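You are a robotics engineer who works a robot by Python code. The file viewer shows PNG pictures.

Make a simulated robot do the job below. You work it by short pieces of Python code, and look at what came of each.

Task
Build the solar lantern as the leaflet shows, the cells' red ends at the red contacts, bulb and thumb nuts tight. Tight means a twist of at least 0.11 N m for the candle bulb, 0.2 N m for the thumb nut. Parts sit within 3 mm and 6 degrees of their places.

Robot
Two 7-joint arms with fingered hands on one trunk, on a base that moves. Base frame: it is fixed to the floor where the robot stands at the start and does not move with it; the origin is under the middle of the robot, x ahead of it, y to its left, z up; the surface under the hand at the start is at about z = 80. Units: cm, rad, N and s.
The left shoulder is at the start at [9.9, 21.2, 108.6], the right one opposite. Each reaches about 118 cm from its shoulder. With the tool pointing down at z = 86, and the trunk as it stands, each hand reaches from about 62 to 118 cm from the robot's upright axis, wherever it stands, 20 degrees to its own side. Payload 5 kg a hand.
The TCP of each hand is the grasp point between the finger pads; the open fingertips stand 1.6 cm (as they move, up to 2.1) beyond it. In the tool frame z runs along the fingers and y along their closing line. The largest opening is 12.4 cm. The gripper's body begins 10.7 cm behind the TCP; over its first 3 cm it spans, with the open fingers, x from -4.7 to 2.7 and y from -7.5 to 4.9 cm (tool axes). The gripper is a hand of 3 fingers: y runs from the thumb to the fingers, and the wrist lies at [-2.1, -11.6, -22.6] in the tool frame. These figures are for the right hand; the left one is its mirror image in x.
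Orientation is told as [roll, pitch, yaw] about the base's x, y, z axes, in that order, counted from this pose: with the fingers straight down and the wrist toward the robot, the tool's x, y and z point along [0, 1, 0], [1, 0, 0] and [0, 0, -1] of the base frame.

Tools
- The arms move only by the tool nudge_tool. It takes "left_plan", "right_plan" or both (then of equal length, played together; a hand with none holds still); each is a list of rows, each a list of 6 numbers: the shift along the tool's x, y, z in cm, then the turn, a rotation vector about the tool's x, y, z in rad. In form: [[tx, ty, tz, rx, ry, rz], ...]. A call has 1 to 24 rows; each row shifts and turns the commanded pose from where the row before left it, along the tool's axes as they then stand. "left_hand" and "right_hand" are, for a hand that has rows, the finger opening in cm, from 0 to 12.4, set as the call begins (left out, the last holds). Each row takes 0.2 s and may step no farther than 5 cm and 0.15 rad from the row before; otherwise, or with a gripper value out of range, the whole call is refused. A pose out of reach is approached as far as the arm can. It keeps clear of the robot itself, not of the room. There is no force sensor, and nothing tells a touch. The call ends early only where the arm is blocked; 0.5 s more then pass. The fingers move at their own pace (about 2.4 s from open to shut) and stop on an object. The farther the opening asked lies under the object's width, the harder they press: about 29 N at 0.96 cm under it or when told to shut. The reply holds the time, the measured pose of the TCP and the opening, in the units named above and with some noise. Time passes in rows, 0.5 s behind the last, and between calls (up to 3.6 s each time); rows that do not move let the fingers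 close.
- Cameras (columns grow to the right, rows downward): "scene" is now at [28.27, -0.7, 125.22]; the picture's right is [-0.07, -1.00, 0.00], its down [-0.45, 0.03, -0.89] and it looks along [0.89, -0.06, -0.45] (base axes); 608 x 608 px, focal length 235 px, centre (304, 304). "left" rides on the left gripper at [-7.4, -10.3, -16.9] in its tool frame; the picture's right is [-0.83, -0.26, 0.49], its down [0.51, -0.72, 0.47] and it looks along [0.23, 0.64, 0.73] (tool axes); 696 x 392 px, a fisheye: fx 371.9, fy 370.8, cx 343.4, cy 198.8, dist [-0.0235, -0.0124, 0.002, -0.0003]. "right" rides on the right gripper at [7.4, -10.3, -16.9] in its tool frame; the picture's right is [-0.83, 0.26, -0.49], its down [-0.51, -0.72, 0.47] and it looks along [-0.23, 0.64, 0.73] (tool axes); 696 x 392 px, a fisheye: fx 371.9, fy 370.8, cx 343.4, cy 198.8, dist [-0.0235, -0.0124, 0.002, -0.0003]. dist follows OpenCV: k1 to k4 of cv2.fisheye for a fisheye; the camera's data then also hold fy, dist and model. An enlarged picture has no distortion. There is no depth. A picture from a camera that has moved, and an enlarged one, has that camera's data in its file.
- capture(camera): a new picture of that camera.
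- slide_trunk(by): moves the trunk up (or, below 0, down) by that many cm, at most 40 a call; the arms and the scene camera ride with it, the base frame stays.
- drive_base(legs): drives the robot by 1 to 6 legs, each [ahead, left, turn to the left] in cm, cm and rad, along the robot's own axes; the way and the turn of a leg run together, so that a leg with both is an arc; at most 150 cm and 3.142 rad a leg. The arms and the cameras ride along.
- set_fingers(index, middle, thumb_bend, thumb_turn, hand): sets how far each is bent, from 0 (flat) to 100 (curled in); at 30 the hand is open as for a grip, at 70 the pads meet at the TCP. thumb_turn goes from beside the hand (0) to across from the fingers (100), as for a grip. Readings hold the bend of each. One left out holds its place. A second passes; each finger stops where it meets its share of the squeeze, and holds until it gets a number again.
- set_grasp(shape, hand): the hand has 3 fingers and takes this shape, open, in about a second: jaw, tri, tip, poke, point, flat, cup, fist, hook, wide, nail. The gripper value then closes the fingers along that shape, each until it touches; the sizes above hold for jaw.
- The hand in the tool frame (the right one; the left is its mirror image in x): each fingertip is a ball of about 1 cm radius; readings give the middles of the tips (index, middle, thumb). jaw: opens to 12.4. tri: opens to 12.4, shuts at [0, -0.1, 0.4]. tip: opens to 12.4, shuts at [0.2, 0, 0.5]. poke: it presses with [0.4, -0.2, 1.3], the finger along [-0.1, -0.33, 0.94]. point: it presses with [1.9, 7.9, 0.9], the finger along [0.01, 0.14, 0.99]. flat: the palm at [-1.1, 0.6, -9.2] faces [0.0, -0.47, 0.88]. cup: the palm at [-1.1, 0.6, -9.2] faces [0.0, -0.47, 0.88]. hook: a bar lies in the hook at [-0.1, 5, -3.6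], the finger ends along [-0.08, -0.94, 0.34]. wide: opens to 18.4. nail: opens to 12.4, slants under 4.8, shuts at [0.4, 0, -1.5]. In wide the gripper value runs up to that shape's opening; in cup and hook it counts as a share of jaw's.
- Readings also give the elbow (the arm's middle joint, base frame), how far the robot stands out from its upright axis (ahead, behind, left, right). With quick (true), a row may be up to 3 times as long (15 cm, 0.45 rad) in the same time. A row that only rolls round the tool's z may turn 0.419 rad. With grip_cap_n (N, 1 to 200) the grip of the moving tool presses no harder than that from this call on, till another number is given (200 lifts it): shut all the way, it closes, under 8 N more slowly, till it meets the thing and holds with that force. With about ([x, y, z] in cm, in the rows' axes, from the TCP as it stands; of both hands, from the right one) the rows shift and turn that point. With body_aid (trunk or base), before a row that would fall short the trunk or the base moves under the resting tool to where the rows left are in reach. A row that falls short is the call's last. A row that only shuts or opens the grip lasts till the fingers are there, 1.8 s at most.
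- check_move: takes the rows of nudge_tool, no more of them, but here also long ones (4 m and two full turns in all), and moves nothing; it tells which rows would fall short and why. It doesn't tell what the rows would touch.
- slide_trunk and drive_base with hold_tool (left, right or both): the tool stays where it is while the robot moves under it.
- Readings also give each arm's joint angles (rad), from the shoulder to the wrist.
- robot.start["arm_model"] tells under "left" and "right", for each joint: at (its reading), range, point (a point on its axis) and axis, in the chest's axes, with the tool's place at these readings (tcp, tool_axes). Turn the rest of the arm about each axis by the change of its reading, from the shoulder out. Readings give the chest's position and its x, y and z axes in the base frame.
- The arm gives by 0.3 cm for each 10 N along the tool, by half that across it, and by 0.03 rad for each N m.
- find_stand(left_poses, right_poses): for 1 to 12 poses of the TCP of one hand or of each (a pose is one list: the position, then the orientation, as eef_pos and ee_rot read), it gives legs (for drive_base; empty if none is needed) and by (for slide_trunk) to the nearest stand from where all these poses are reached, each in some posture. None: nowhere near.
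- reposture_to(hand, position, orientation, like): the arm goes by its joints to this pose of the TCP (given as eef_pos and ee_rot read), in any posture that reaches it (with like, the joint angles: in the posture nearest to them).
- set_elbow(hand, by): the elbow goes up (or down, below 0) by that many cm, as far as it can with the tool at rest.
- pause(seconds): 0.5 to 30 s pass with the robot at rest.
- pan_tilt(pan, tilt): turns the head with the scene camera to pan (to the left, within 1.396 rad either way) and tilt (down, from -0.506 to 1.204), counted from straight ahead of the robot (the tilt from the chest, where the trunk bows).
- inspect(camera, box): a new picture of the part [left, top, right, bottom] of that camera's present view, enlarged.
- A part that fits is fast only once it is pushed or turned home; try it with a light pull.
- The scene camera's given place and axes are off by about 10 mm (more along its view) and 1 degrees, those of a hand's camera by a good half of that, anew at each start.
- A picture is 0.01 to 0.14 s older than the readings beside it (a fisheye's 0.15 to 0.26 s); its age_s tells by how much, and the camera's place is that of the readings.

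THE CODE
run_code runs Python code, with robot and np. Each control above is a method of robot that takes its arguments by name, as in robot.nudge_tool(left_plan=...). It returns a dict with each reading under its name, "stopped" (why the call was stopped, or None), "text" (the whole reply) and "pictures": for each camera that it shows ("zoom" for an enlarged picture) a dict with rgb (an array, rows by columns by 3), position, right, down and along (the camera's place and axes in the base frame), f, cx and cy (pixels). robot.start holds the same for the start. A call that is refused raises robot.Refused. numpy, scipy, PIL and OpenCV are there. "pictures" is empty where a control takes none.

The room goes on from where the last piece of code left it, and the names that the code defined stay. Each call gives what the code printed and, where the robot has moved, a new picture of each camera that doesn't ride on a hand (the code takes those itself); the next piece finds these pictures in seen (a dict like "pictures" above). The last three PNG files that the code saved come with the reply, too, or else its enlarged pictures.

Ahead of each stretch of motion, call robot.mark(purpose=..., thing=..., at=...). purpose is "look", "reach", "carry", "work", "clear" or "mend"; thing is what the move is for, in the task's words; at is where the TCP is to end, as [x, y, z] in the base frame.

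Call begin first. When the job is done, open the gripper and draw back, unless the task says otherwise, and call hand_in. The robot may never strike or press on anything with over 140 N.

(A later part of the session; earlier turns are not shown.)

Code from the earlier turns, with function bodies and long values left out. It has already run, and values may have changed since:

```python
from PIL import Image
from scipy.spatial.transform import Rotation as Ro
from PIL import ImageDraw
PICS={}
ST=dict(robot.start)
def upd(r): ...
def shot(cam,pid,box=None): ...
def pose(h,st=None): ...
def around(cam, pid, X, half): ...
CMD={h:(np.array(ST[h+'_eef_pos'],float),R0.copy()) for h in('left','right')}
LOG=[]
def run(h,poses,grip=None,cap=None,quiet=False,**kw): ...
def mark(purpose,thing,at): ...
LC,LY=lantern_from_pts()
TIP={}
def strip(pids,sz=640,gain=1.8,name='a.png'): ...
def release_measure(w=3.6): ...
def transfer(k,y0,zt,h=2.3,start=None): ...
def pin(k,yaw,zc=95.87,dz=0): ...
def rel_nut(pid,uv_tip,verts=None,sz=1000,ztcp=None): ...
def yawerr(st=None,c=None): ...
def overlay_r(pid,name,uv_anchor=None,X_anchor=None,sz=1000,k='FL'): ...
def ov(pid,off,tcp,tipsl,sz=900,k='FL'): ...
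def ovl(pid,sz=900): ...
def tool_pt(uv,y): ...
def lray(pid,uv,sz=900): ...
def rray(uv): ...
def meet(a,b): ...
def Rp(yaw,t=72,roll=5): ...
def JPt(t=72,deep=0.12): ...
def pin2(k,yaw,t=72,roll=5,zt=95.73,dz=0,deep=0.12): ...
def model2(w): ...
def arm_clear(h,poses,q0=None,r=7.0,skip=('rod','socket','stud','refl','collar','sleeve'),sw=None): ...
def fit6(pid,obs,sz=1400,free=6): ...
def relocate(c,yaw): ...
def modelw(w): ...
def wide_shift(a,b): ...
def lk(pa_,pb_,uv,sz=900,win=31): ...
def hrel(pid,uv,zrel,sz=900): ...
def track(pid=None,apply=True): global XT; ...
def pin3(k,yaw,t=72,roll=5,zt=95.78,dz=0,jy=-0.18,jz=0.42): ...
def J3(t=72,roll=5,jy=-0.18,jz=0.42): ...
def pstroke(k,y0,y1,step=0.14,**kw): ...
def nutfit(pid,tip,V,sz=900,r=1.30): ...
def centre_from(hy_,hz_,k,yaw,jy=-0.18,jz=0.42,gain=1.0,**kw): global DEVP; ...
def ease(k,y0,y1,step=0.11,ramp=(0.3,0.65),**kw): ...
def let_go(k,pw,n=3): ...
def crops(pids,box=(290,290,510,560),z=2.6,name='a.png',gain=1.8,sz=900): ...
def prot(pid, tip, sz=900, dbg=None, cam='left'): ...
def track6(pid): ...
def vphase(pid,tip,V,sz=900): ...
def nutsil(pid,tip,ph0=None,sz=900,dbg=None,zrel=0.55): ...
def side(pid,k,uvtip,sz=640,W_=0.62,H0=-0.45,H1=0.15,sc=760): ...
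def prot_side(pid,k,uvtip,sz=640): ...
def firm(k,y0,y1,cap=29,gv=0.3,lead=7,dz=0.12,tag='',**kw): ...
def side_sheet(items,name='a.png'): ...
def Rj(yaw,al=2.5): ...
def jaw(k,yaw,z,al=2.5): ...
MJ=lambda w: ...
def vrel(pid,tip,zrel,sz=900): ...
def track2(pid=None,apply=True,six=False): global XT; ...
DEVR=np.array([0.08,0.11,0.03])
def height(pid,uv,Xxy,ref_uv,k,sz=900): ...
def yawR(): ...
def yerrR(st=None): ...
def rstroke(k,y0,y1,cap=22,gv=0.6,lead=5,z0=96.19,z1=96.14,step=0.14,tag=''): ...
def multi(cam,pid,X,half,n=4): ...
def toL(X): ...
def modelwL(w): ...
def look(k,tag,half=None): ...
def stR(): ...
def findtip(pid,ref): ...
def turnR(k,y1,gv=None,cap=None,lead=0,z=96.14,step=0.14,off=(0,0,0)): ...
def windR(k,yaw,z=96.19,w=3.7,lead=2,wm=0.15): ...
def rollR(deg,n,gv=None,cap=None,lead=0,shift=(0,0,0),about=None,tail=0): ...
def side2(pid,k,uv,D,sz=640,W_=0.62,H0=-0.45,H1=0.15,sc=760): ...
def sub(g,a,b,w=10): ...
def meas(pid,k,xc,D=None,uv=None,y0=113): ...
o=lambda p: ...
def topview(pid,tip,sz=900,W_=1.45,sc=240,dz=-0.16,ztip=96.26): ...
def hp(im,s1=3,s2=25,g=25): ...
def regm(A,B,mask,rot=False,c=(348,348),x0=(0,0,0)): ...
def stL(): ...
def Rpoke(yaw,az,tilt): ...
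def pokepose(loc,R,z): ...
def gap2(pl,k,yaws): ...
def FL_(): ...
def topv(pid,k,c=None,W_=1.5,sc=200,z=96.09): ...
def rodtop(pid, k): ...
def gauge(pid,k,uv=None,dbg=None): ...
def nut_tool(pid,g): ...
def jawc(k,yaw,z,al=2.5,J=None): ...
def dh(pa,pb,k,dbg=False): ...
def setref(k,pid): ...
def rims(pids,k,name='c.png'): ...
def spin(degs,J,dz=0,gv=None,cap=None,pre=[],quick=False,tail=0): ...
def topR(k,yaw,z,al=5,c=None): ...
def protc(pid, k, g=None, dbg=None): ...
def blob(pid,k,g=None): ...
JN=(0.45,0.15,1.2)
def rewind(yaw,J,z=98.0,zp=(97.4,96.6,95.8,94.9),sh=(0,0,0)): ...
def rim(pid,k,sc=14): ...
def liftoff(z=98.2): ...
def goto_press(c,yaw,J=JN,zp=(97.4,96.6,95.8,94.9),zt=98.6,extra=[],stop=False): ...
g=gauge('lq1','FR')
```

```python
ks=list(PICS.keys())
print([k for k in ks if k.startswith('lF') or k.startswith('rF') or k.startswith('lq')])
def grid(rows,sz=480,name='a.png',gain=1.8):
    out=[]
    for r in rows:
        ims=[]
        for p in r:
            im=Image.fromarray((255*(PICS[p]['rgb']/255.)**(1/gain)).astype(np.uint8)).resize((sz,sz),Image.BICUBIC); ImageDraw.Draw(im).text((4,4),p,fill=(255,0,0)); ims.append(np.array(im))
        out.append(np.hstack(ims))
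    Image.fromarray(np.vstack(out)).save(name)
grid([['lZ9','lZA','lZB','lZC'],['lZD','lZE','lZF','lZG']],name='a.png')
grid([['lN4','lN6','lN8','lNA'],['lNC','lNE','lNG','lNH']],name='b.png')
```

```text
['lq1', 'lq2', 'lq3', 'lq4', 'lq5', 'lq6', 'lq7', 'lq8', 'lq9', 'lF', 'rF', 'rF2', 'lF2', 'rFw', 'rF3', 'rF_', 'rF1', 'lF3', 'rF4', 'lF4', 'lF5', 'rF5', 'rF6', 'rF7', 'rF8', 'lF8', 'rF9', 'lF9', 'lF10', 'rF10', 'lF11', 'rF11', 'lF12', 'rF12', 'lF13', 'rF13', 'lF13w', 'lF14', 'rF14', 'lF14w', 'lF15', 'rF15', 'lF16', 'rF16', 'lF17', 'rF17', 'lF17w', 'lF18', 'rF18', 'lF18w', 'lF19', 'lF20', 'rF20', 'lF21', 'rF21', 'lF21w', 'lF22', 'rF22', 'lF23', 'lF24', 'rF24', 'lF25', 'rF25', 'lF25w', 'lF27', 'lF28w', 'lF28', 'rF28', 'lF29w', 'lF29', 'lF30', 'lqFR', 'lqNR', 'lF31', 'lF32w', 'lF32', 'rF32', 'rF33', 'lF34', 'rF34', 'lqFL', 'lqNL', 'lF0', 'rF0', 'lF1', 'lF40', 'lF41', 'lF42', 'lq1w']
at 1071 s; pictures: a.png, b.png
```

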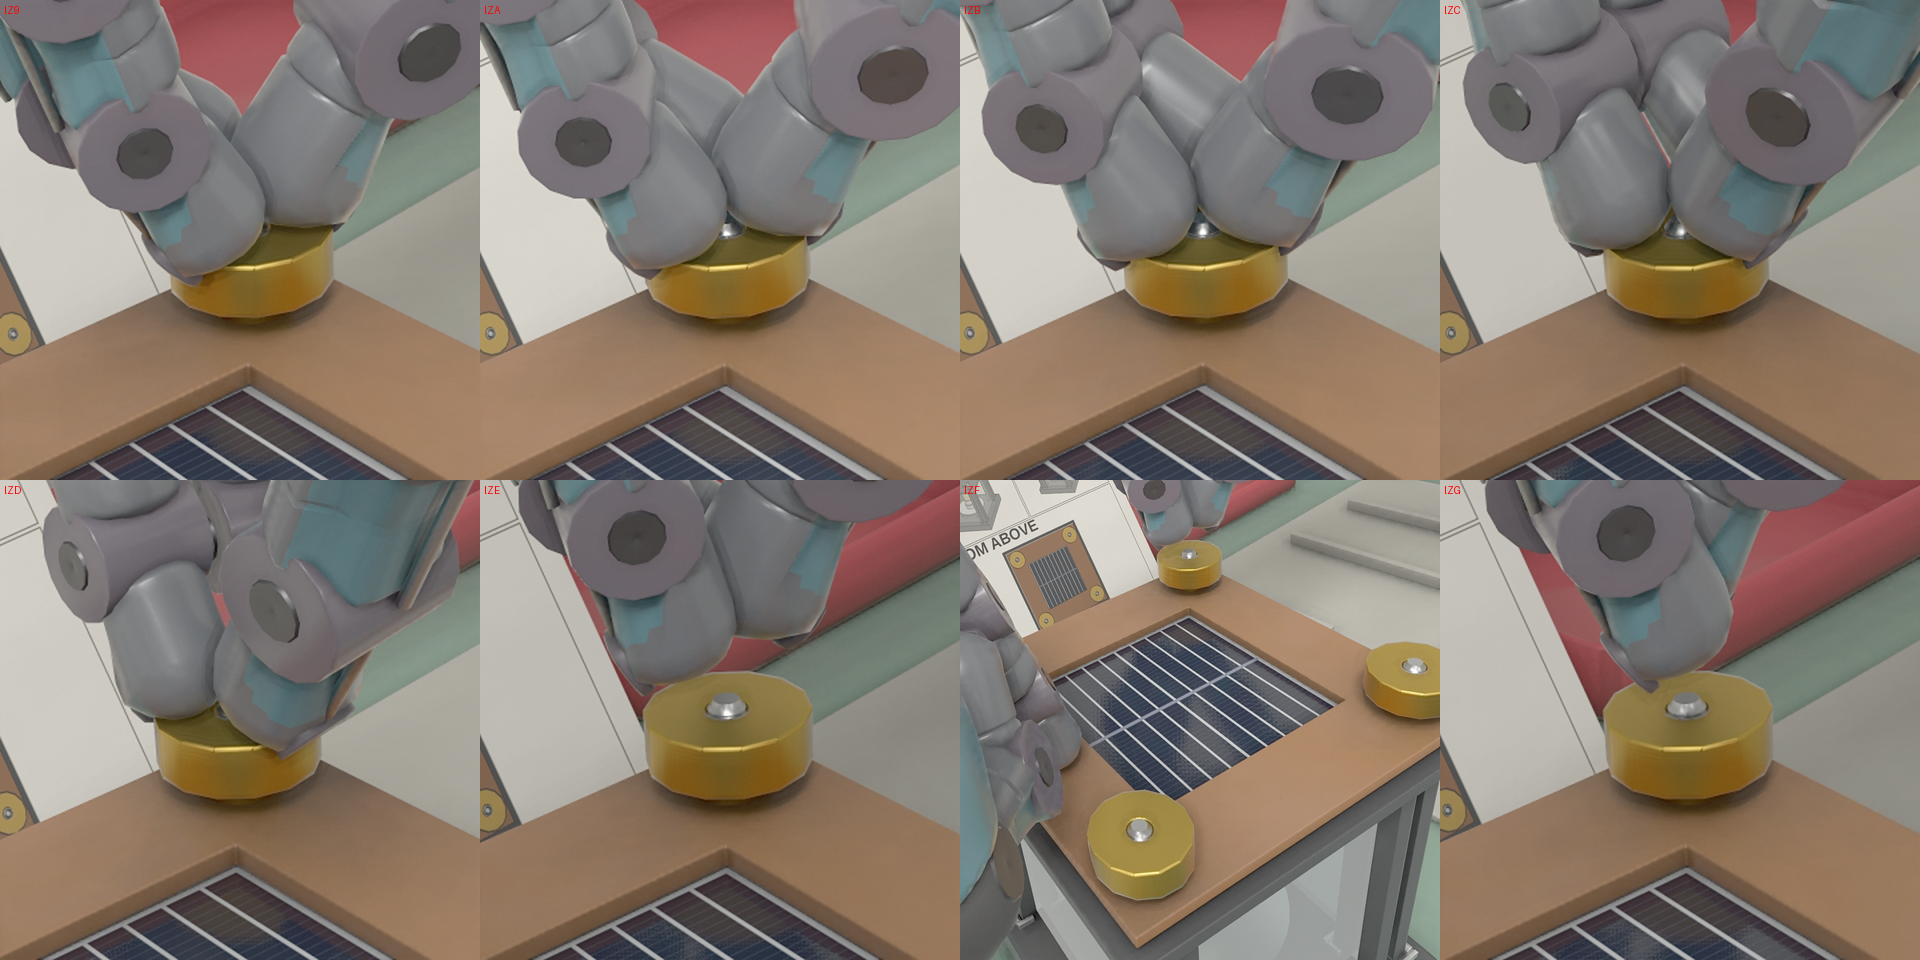

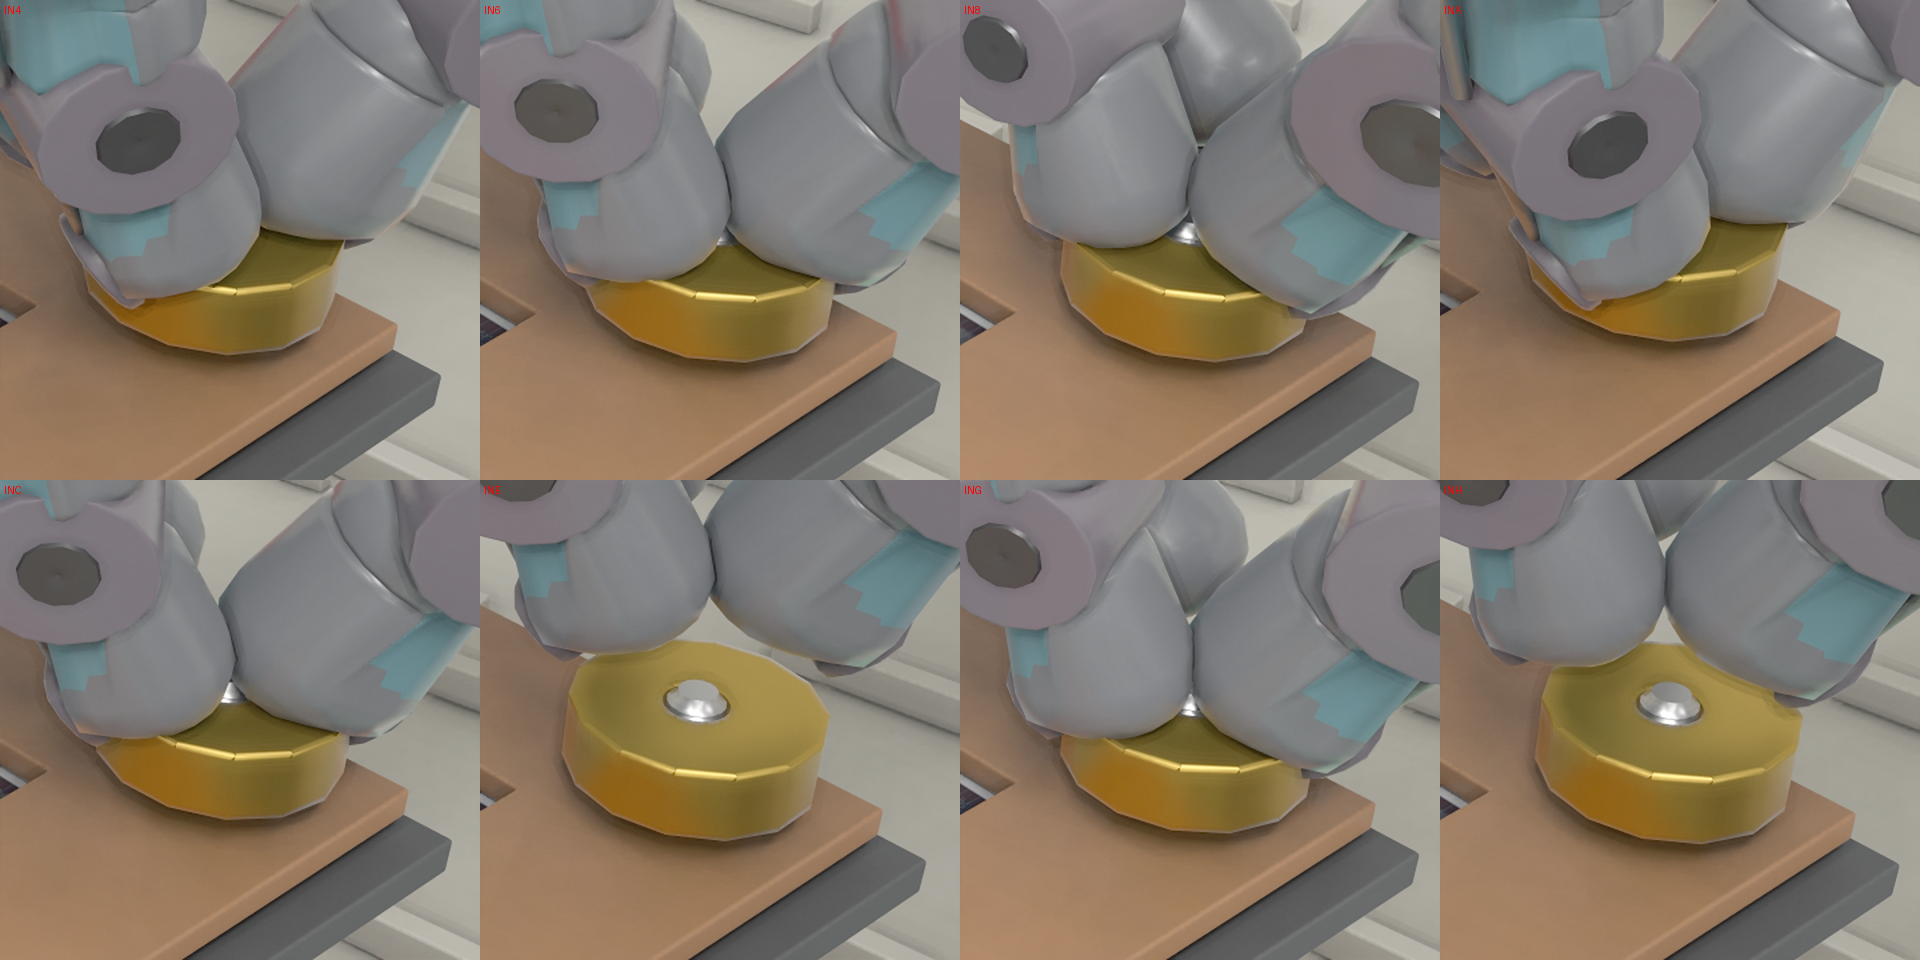

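```python
print(PICS['lF0'].keys())
for p in ['lF0','lF1','lF2','lF3','lF4','lF5','lF6','lF7','lF8','lF40','lF41','lF42']:
    if p in PICS: print(p,PICS[p]['position'], PICS[p].get('t'), PICS[p]['rgb'].shape)
L=[p for p in ['lF0','lF1','lF2','lF3','lF4','lF5','lF8','lF40'] if p in PICS]
grid([L[:4],L[4:8]],name='a.png')
```

```text
dict_keys(['position', 'right', 'down', 'along', 'f', 'cx', 'cy', 'age_s', 'rgb', 'cam', 'R', 'pos', 'st'])
lF0 [ 66.7    3.75 109.8 ] None (696, 696, 3)
lF1 [ 66.38   3.6  109.93] None (696, 696, 3)
lF2 [ 71.6   -6.27 116.22] None (392, 696, 3)
lF3 [ 66.4    3.73 109.82] None (696, 696, 3)
lF4 [ 71.47  -5.12 111.71] None (696, 696, 3)
lF5 [ 66.84   3.79 109.84] None (696, 696, 3)
lF8 [ 69.59   1.89 108.8 ] None (696, 696, 3)
lF40 [ 66.84   3.79 109.84] None (696, 696, 3)
lF41 [ 66.84   3.79 109.84] None (696, 696, 3)
lF42 [ 66.84   3.79 109.84] None (696, 696, 3)
at 1071 s; pictures: a.png
```

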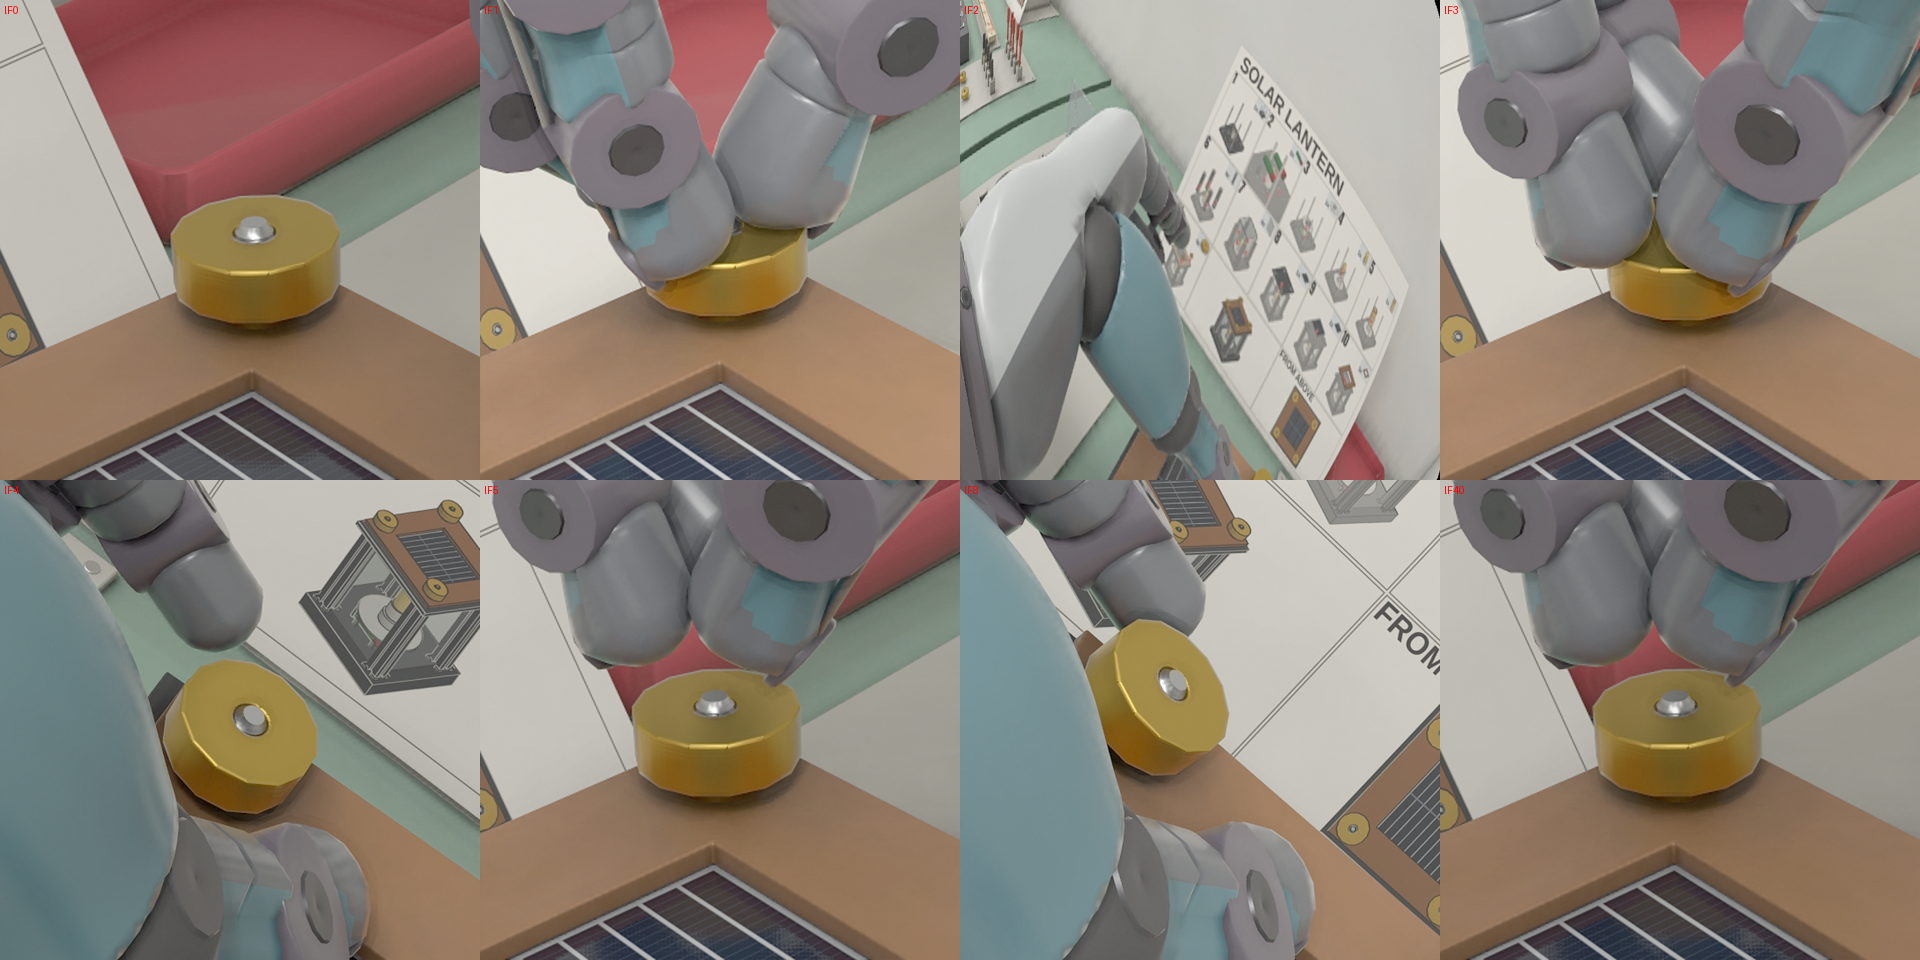

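```python
for p in ['lZE','lZG','lF0','lF5','lF40','lq1']:
    try:
        print(PICS[p]['st']['time_s'],end=' '); g=gauge(p,'FR'); blob(p,'FR',g); print('      c',g['c'])
    except Exception as e: print(p,e)
around('left','lNq',np.array([*TIP['NR'][:2],95.9]),34)
for p in ['lN0','lN9','lNE','lNH','lNq']:
    try:
        print(PICS[p]['st']['time_s'],end=' '); g=gauge(p,'NR'); blob(p,'NR',g); print('      c',g['c'])
    except Exception as e: print(p,e)
around('left','lNLq',np.array([*TIP['NL'][:2],95.9]),55)
g=gauge('lNLq','NL'); blob('lNLq','NL',g); print(g)
print(np.degrees(LY))
```

```text
1025.3   lZE ph 20.2 cot 1.869 outline 0.1970  near r 0.361  blob 0.1895
      c [ 85.697 -13.291]
1025.3   lZG ph 19.6 cot 1.870 outline 0.1929  near r 0.374  blob 0.1926
      c [ 85.718 -13.308]
1061.7   lF0 ph 16.5 cot 1.872 outline 0.1970  near r 0.360  blob 0.1890
      c [ 85.569 -13.297]
1071.1   lF5 ph 19.1 cot 1.875 outline 0.1933  near r 0.354  blob 0.1823
      c [ 85.89  -13.225]
1071.1   lF40 ph 19.2 cot 1.875 outline 0.1930  near r 0.355  blob 0.1826
      c [ 85.89  -13.227]
1071.1   lq1 ph 17.9 cot 1.875 outline 0.1927  near r 0.355  blob 0.1819
      c [ 85.888 -13.227]
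1025.3   lN0 ph 7.6 cot 1.384 outline 0.1779  near r 0.372  blob 0.1755
      c [ 75.756 -12.757]
1048.4   lN9 ph 6.9 cot 1.380 outline 0.1876  near r 0.367  blob 0.1820
      c [ 75.686 -12.672]
1055.9   lNE ph 14.4 cot 1.375 outline 0.1960  near r 0.363  blob 0.1869
      c [ 75.756 -12.56 ]
1061.7   lNH ph 14.4 cot 1.379 outline 0.2108  near r 0.359  blob 0.1995
      c [ 75.664 -12.608]
1071.1   lNq ph 15.5 cot 1.379 outline 0.2040  near r 0.371  blob 0.2014
      c [ 75.945 -12.566]
  lNLq ph 7.3 cot 0.851 outline 0.1001  near r 0.378  blob 0.1032
{'c': array([76.672, -2.642]), 'ph': np.float64(7.319101746963151), 'wph': np.float64(5.083128968782181), 'r': np.float64(1.2731245850200434), 'cot': np.float64(0.851245957400977), 'vd': array([ 0.822, -0.57 ])}
-2.23597277818097
at 1071 s; pictures: 3248_zoom.png, 3250_zoom.png
```

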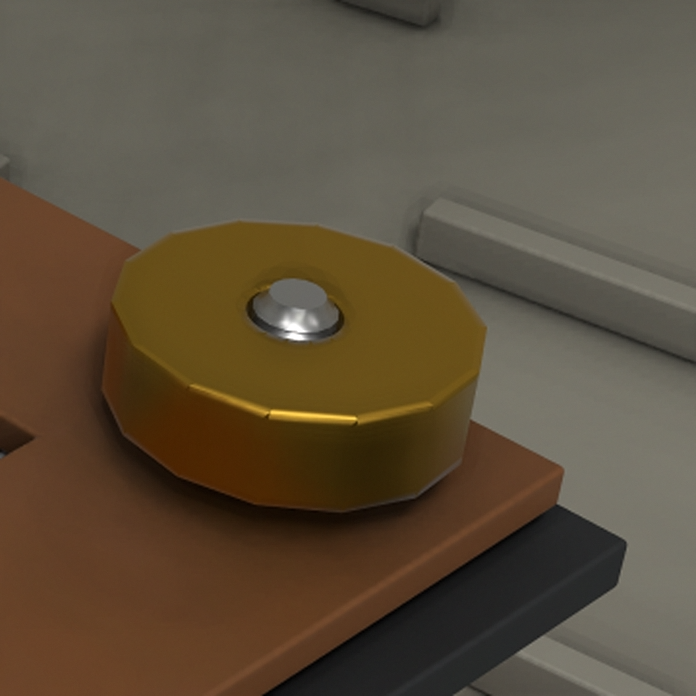

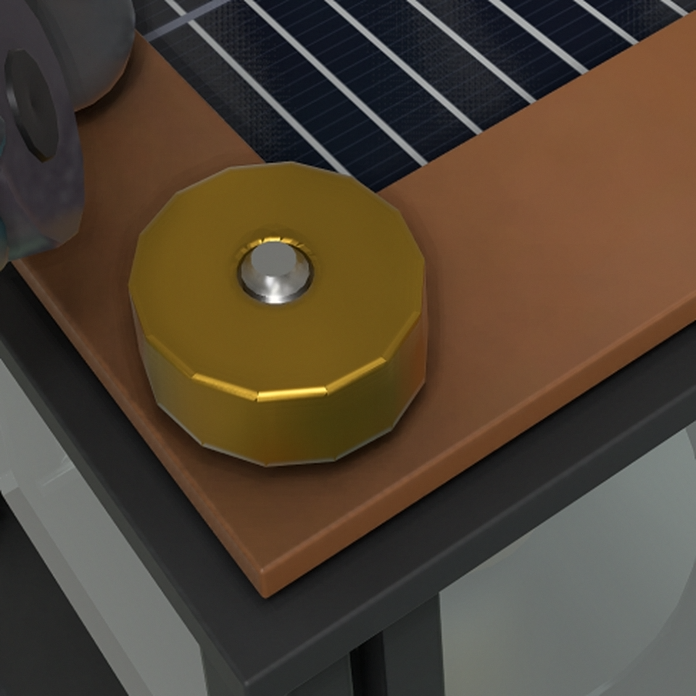

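```python
mark('mend','thumb nut',CMD['right'][0])
r=upd(robot.set_fingers(index=71,middle=66,thumb_bend=72.5,thumb_turn=100,hand='right')); print(ST['right_bend'],ST['right_fingertips'],ST['right_width'])
look('FR','G0'); strip(['lG0','rG0'],800,name='a.png')
```

```text
[70.0, 66.0, 71.0, 100.0] [[0.78, 0.92, 0.54], [-1.46, 1.58, 0.45], [-0.04, -0.71, 0.32]] 0.35
at 1072 s; pictures: scene, a.png
```

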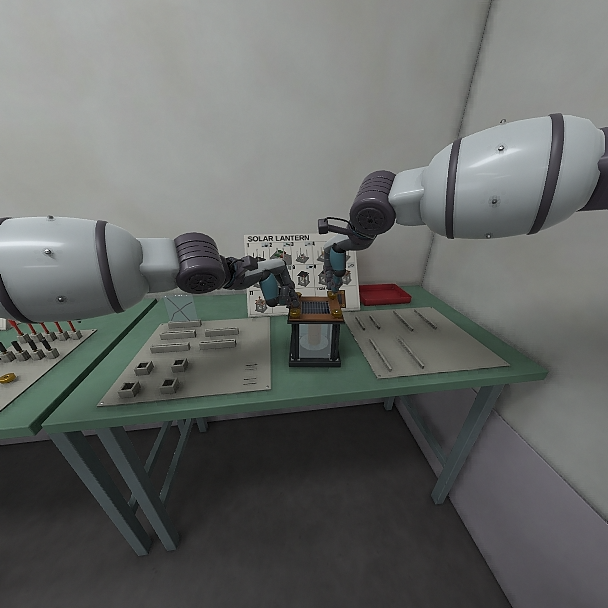

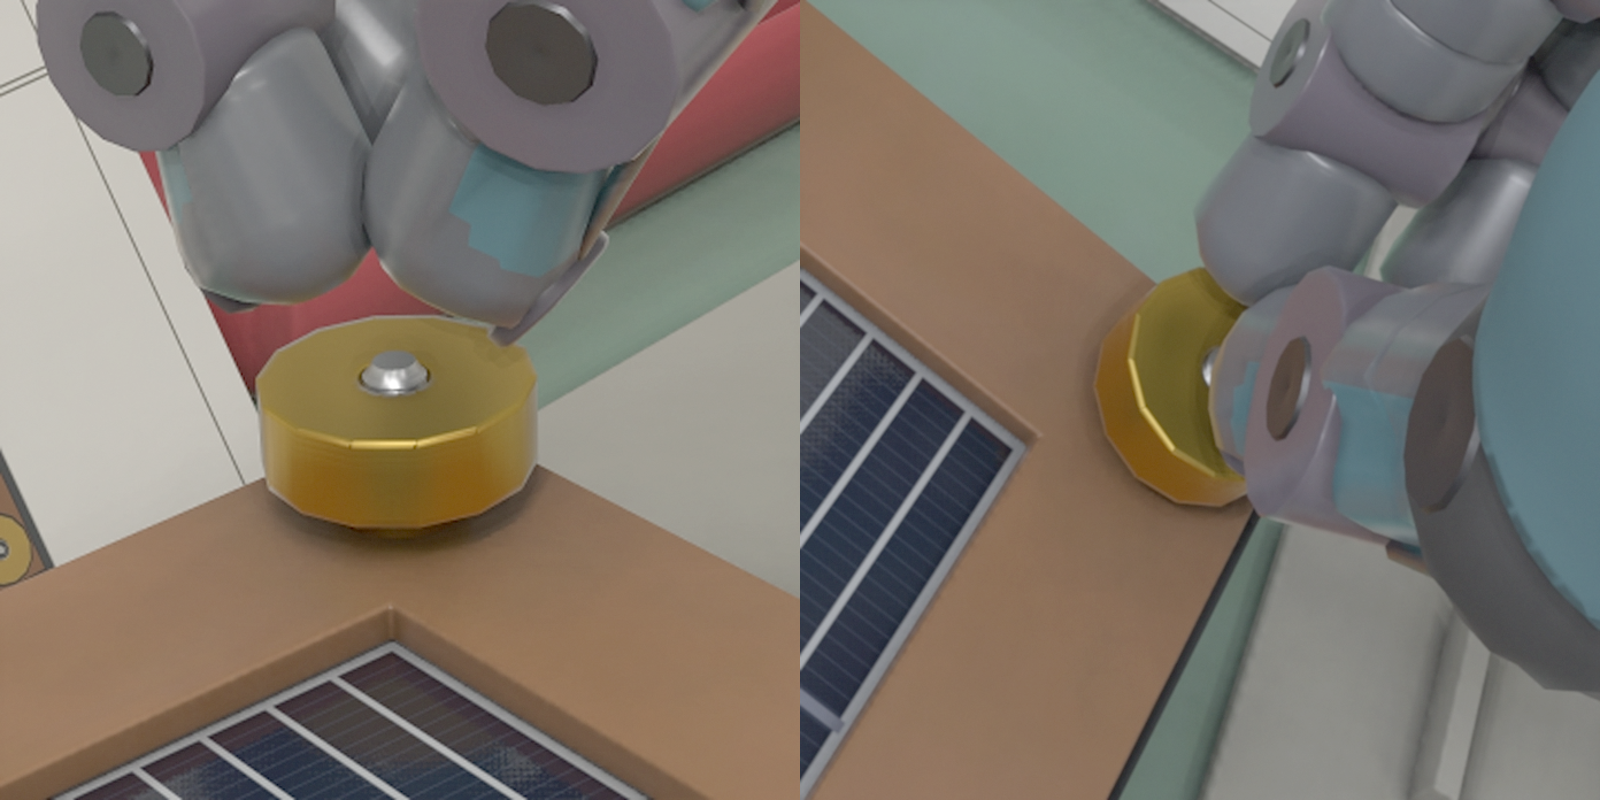

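```python
JN=(0.38,0.12,1.2)
p,R=CMD['right']; c0=(p+R@np.array(JN))[:2]; print(c0)
rewind(62,JN,z=98.2,sh=(85.66-c0[0],-13.28-c0[1],0))
look('FR','G1'); around('scene','sG1',np.array([85.7,-13.3,96.5]),25); strip(['lG1','rG1','sG1'],640,name='a.png'); FL_()
p,R=pose('right'); print(p+R@np.array(JN))
```

```text
[ 85.74  -13.113]
  z 97.29
  t 1074.6 yaw 62.0 w 0.3 tips [[0.8, 0.71, 0.34], [-1.46, 1.58, 0.45], [-0.01, -0.98, 0.37]] err tool [-0.02 -0.21 -2.32] rot [ 0.95 -0.6  -0.22] yerr [-0.22 -0.13]
  left press [ 28.  10. -38.] tip [-0.45  4.68 95.62] [-0.33, 0.07, 0.39]
[ 85.644 -13.453  96.109]
at 1075 s; pictures: scene, a.png
```

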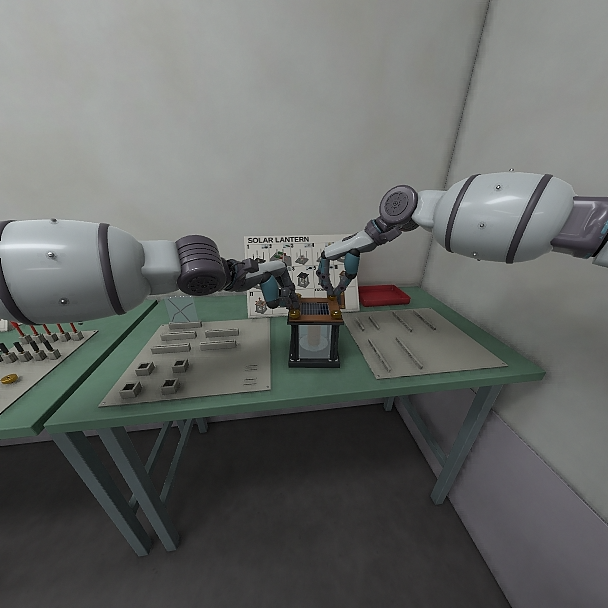

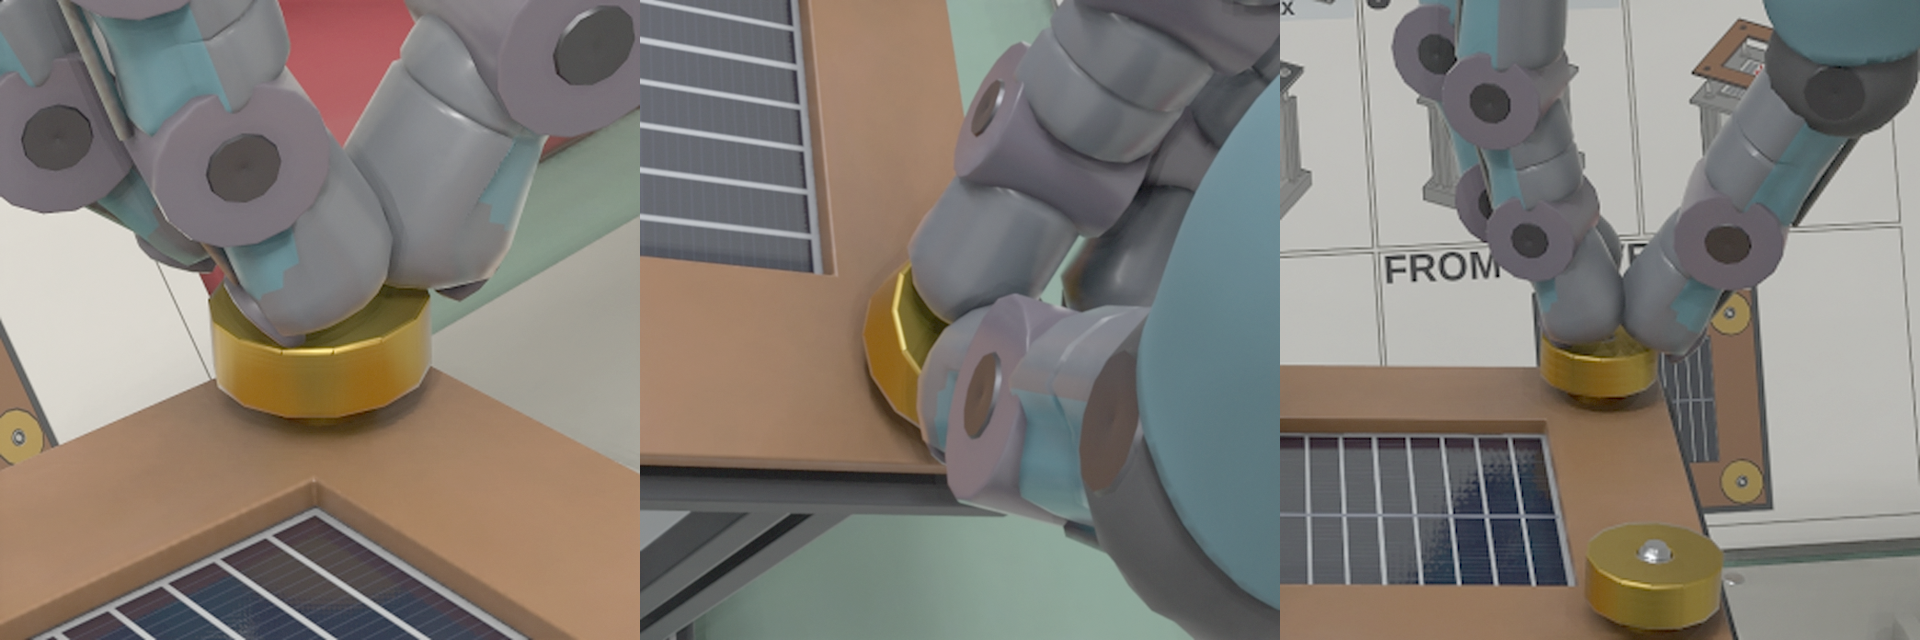

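```python
p0,R=CMD['right']; d=0.3*np.r_[R[:2,1]/np.linalg.norm(R[:2,1]),0]
ps=[(np.r_[p0[:2],96.2],R),(np.r_[p0[:2],97.4]+0.3*d,R),(np.r_[p0[:2],97.65]+d,R)]
mark('mend','thumb nut',ps[-1][0]); run('right',ps,quiet=True); stR(); print(ST['right_eef_pos'],ST['right_bend'])
look('FR','G2'); around('scene','sG2',np.array([85.7,-13.3,96.5]),25); strip(['lG2','rG2','sG2'],640,name='a.png'); FL_()
p,R=pose('right'); print(p+R@np.array(JN), CMD['right'][0]+R@np.array(JN))
```

```text
t 1075.7 yaw 62.0 w 0.38 tips [[0.73, 0.86, 0.31], [-1.46, 1.58, 0.45], [-0.01, -0.98, 0.37]] err tool [-0.16 -0.21  0.09] rot [-0.04  0.1  -0.15] yerr [-0.15 -0.23]
[86.07, -13.39, 97.49] [71.0, 66.0, 70.0, 100.0]
  left press [  6.   8. -31.] tip [-0.12  4.67 95.43] [-0.33, 0.07, 0.39]
[ 85.84  -13.013  96.305] [ 85.801 -13.014  96.465]
at 1076 s; pictures: scene, a.png
```

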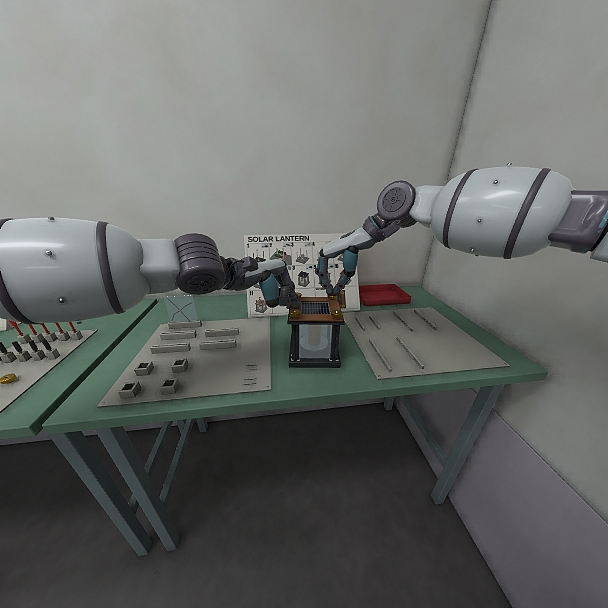

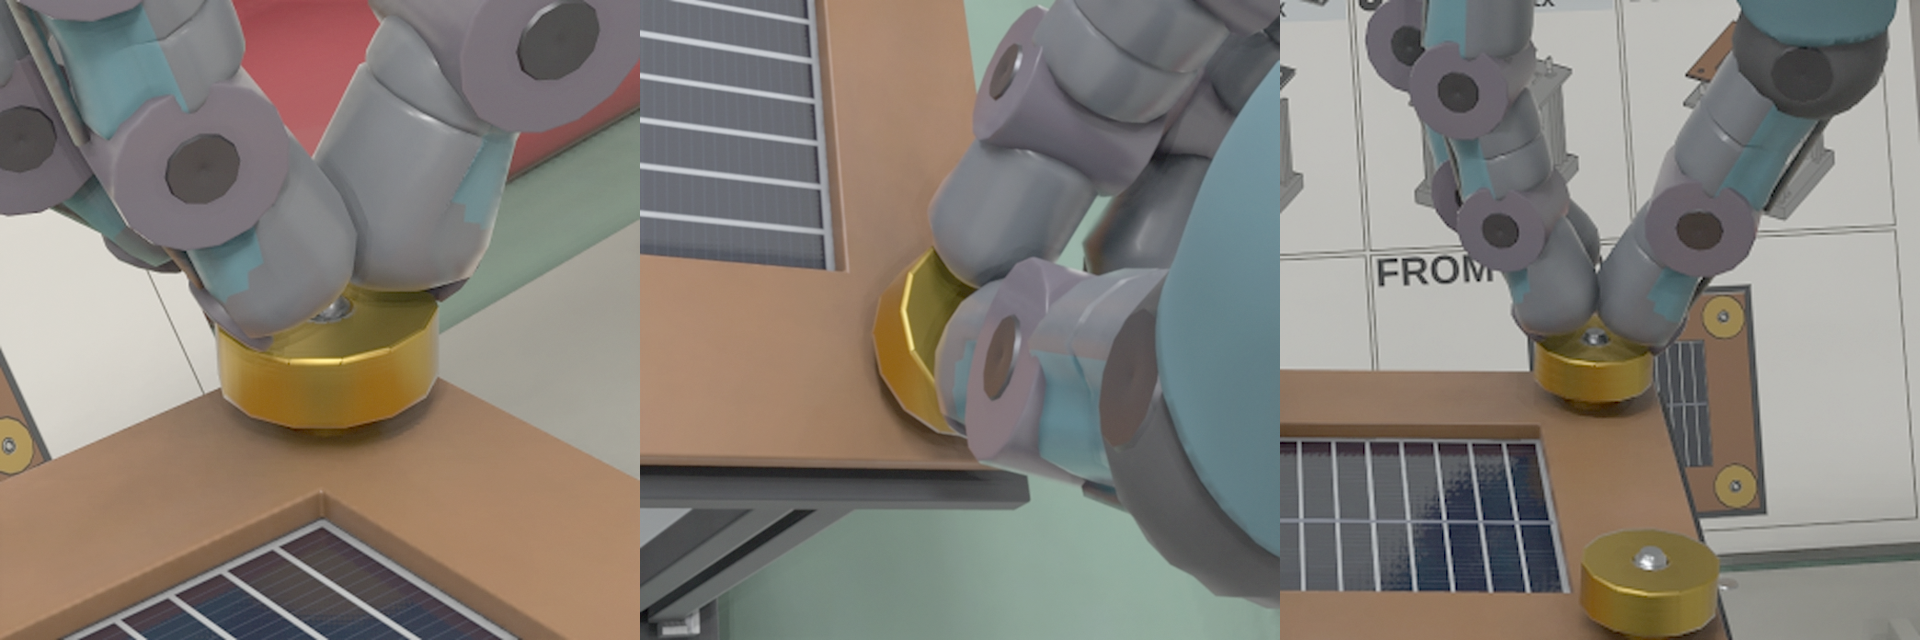

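```python
JN=(0.36,-0.06,1.2)
p0,R=CMD['right']; ps=[(np.r_[p0[:2]+np.array([0.02,0.03])*i/3,z_],R) for i,z_ in enumerate((97.0,96.0,95.0),1)]
mark('work','thumb nut',[*p0[:2],97.1]); run('right',ps,quiet=True); stR(); print(ST['right_eef_pos'],ST['right_bend'])
look('FR','G3'); around('scene','sG3',np.array([85.7,-13.3,96.5]),25); strip(['lG3','rG3','sG3'],640,name='a.png'); FL_()
p,R=pose('right'); print(p+R@np.array(JN), CMD['right'][0]+R@np.array(JN))
```

```text
t 1076.8 yaw 62.0 w 0.44 tips [[0.91, 0.97, 0.46], [-1.54, 1.71, 0.43], [-0.01, -0.73, 0.24]] err tool [ 0.15  0.07 -2.12] rot [ 0.25 -0.39 -0.18] yerr [-0.18 -0.32]
[85.79, -13.54, 96.98] [70.0, 65.0, 71.0, 100.0]
  left press [ 33.   9. -32.] tip [-0.49  4.56 95.58] [-0.44, 0.15, 0.37]
[ 85.503 -13.325  95.778] [ 85.765 -13.147  93.798]
at 1077 s; pictures: scene, a.png
```

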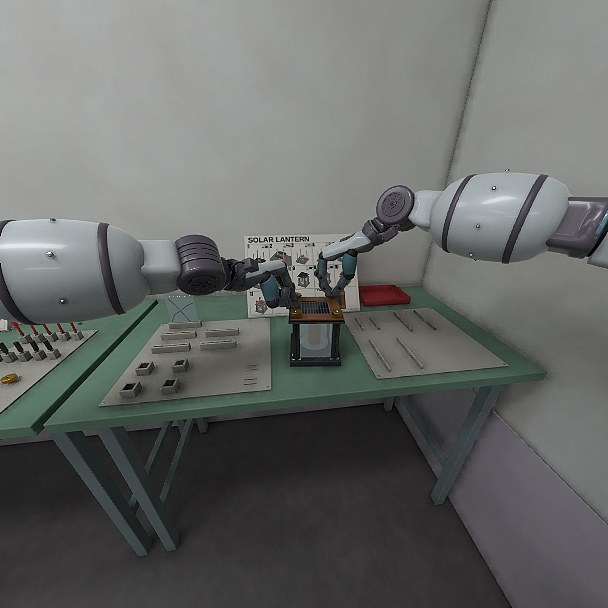

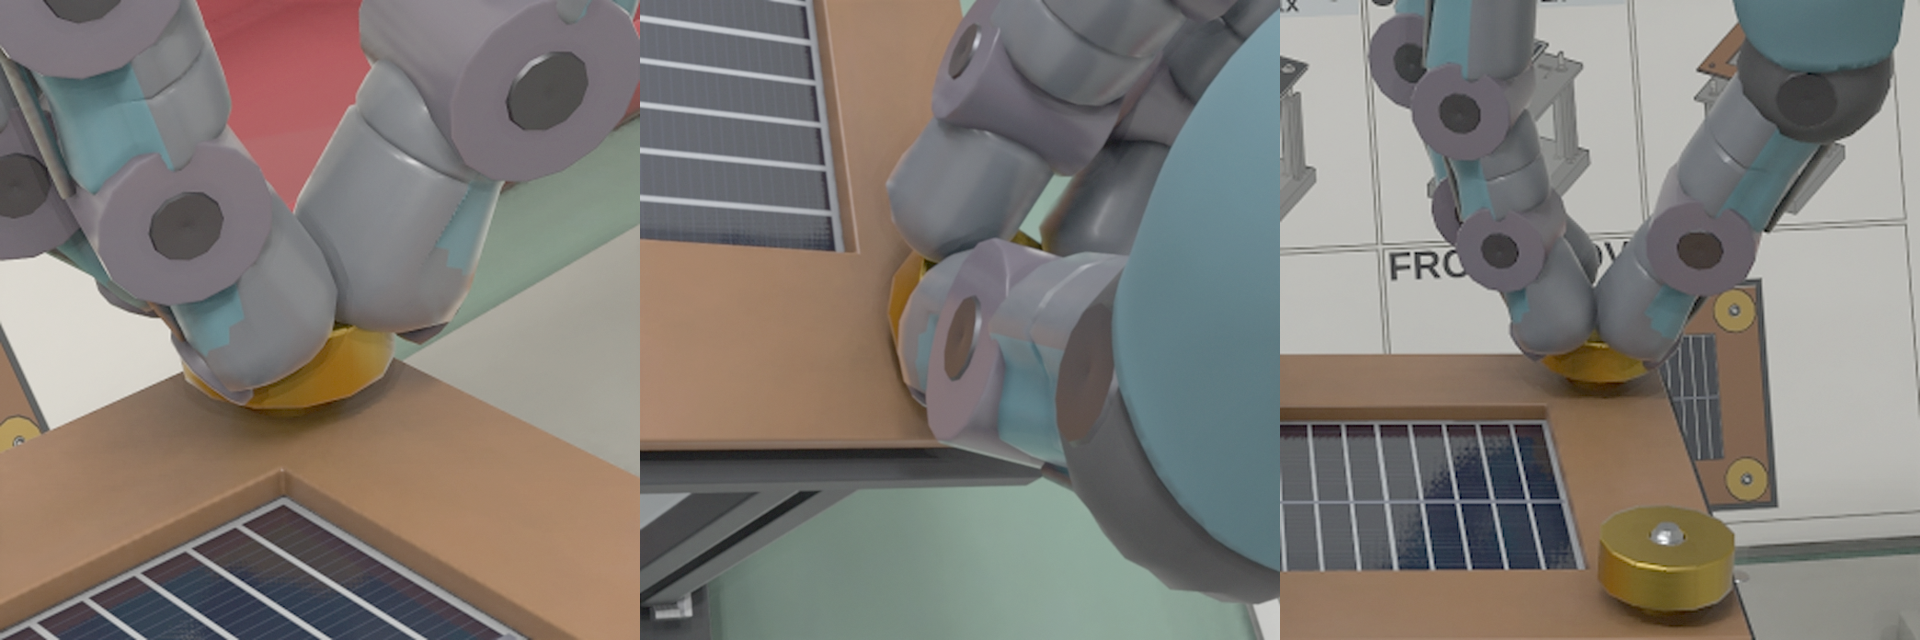

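```python
p0,R=CMD['right']; ps=[(np.r_[p0[:2],z_],R) for z_ in (95.9,96.9,97.8)]
mark('mend','thumb nut',ps[-1][0]); run('right',ps,quiet=True); stR(); print(ST['right_eef_pos'],ST['right_bend'])
look('FR','G4'); around('scene','sG4',np.array([85.7,-13.3,96.5]),25); strip(['lG4','rG4','sG4'],640,name='a.png'); FL_()
p,R=pose('right'); print(p+R@np.array(JN), CMD['right'][0]+R@np.array(JN))
around('scene','sG4w',np.array([81,-8,90]),60); strip(['sc1z','sG4w'],800,name='b.png')
```

```text
t 1078.1 yaw 62.0 w 0.25 tips [[0.94, 0.84, 0.38], [-1.57, 1.66, 0.42], [-0.01, -0.73, 0.24]] err tool [-0.1   0.02  0.07] rot [-0.06  0.1  -0.15] yerr [-0.15 -0.07]
[86.13, -13.31, 97.87] [70.0, 66.0, 71.0, 100.0]
  left press [  3.  -5. -33.] tip [-0.12  4.8  95.56] [-0.44, 0.08, 0.45]
[ 85.835 -13.102  96.669] [ 85.757 -13.154  96.599]
at 1078 s; pictures: scene, a.png, b.png
```

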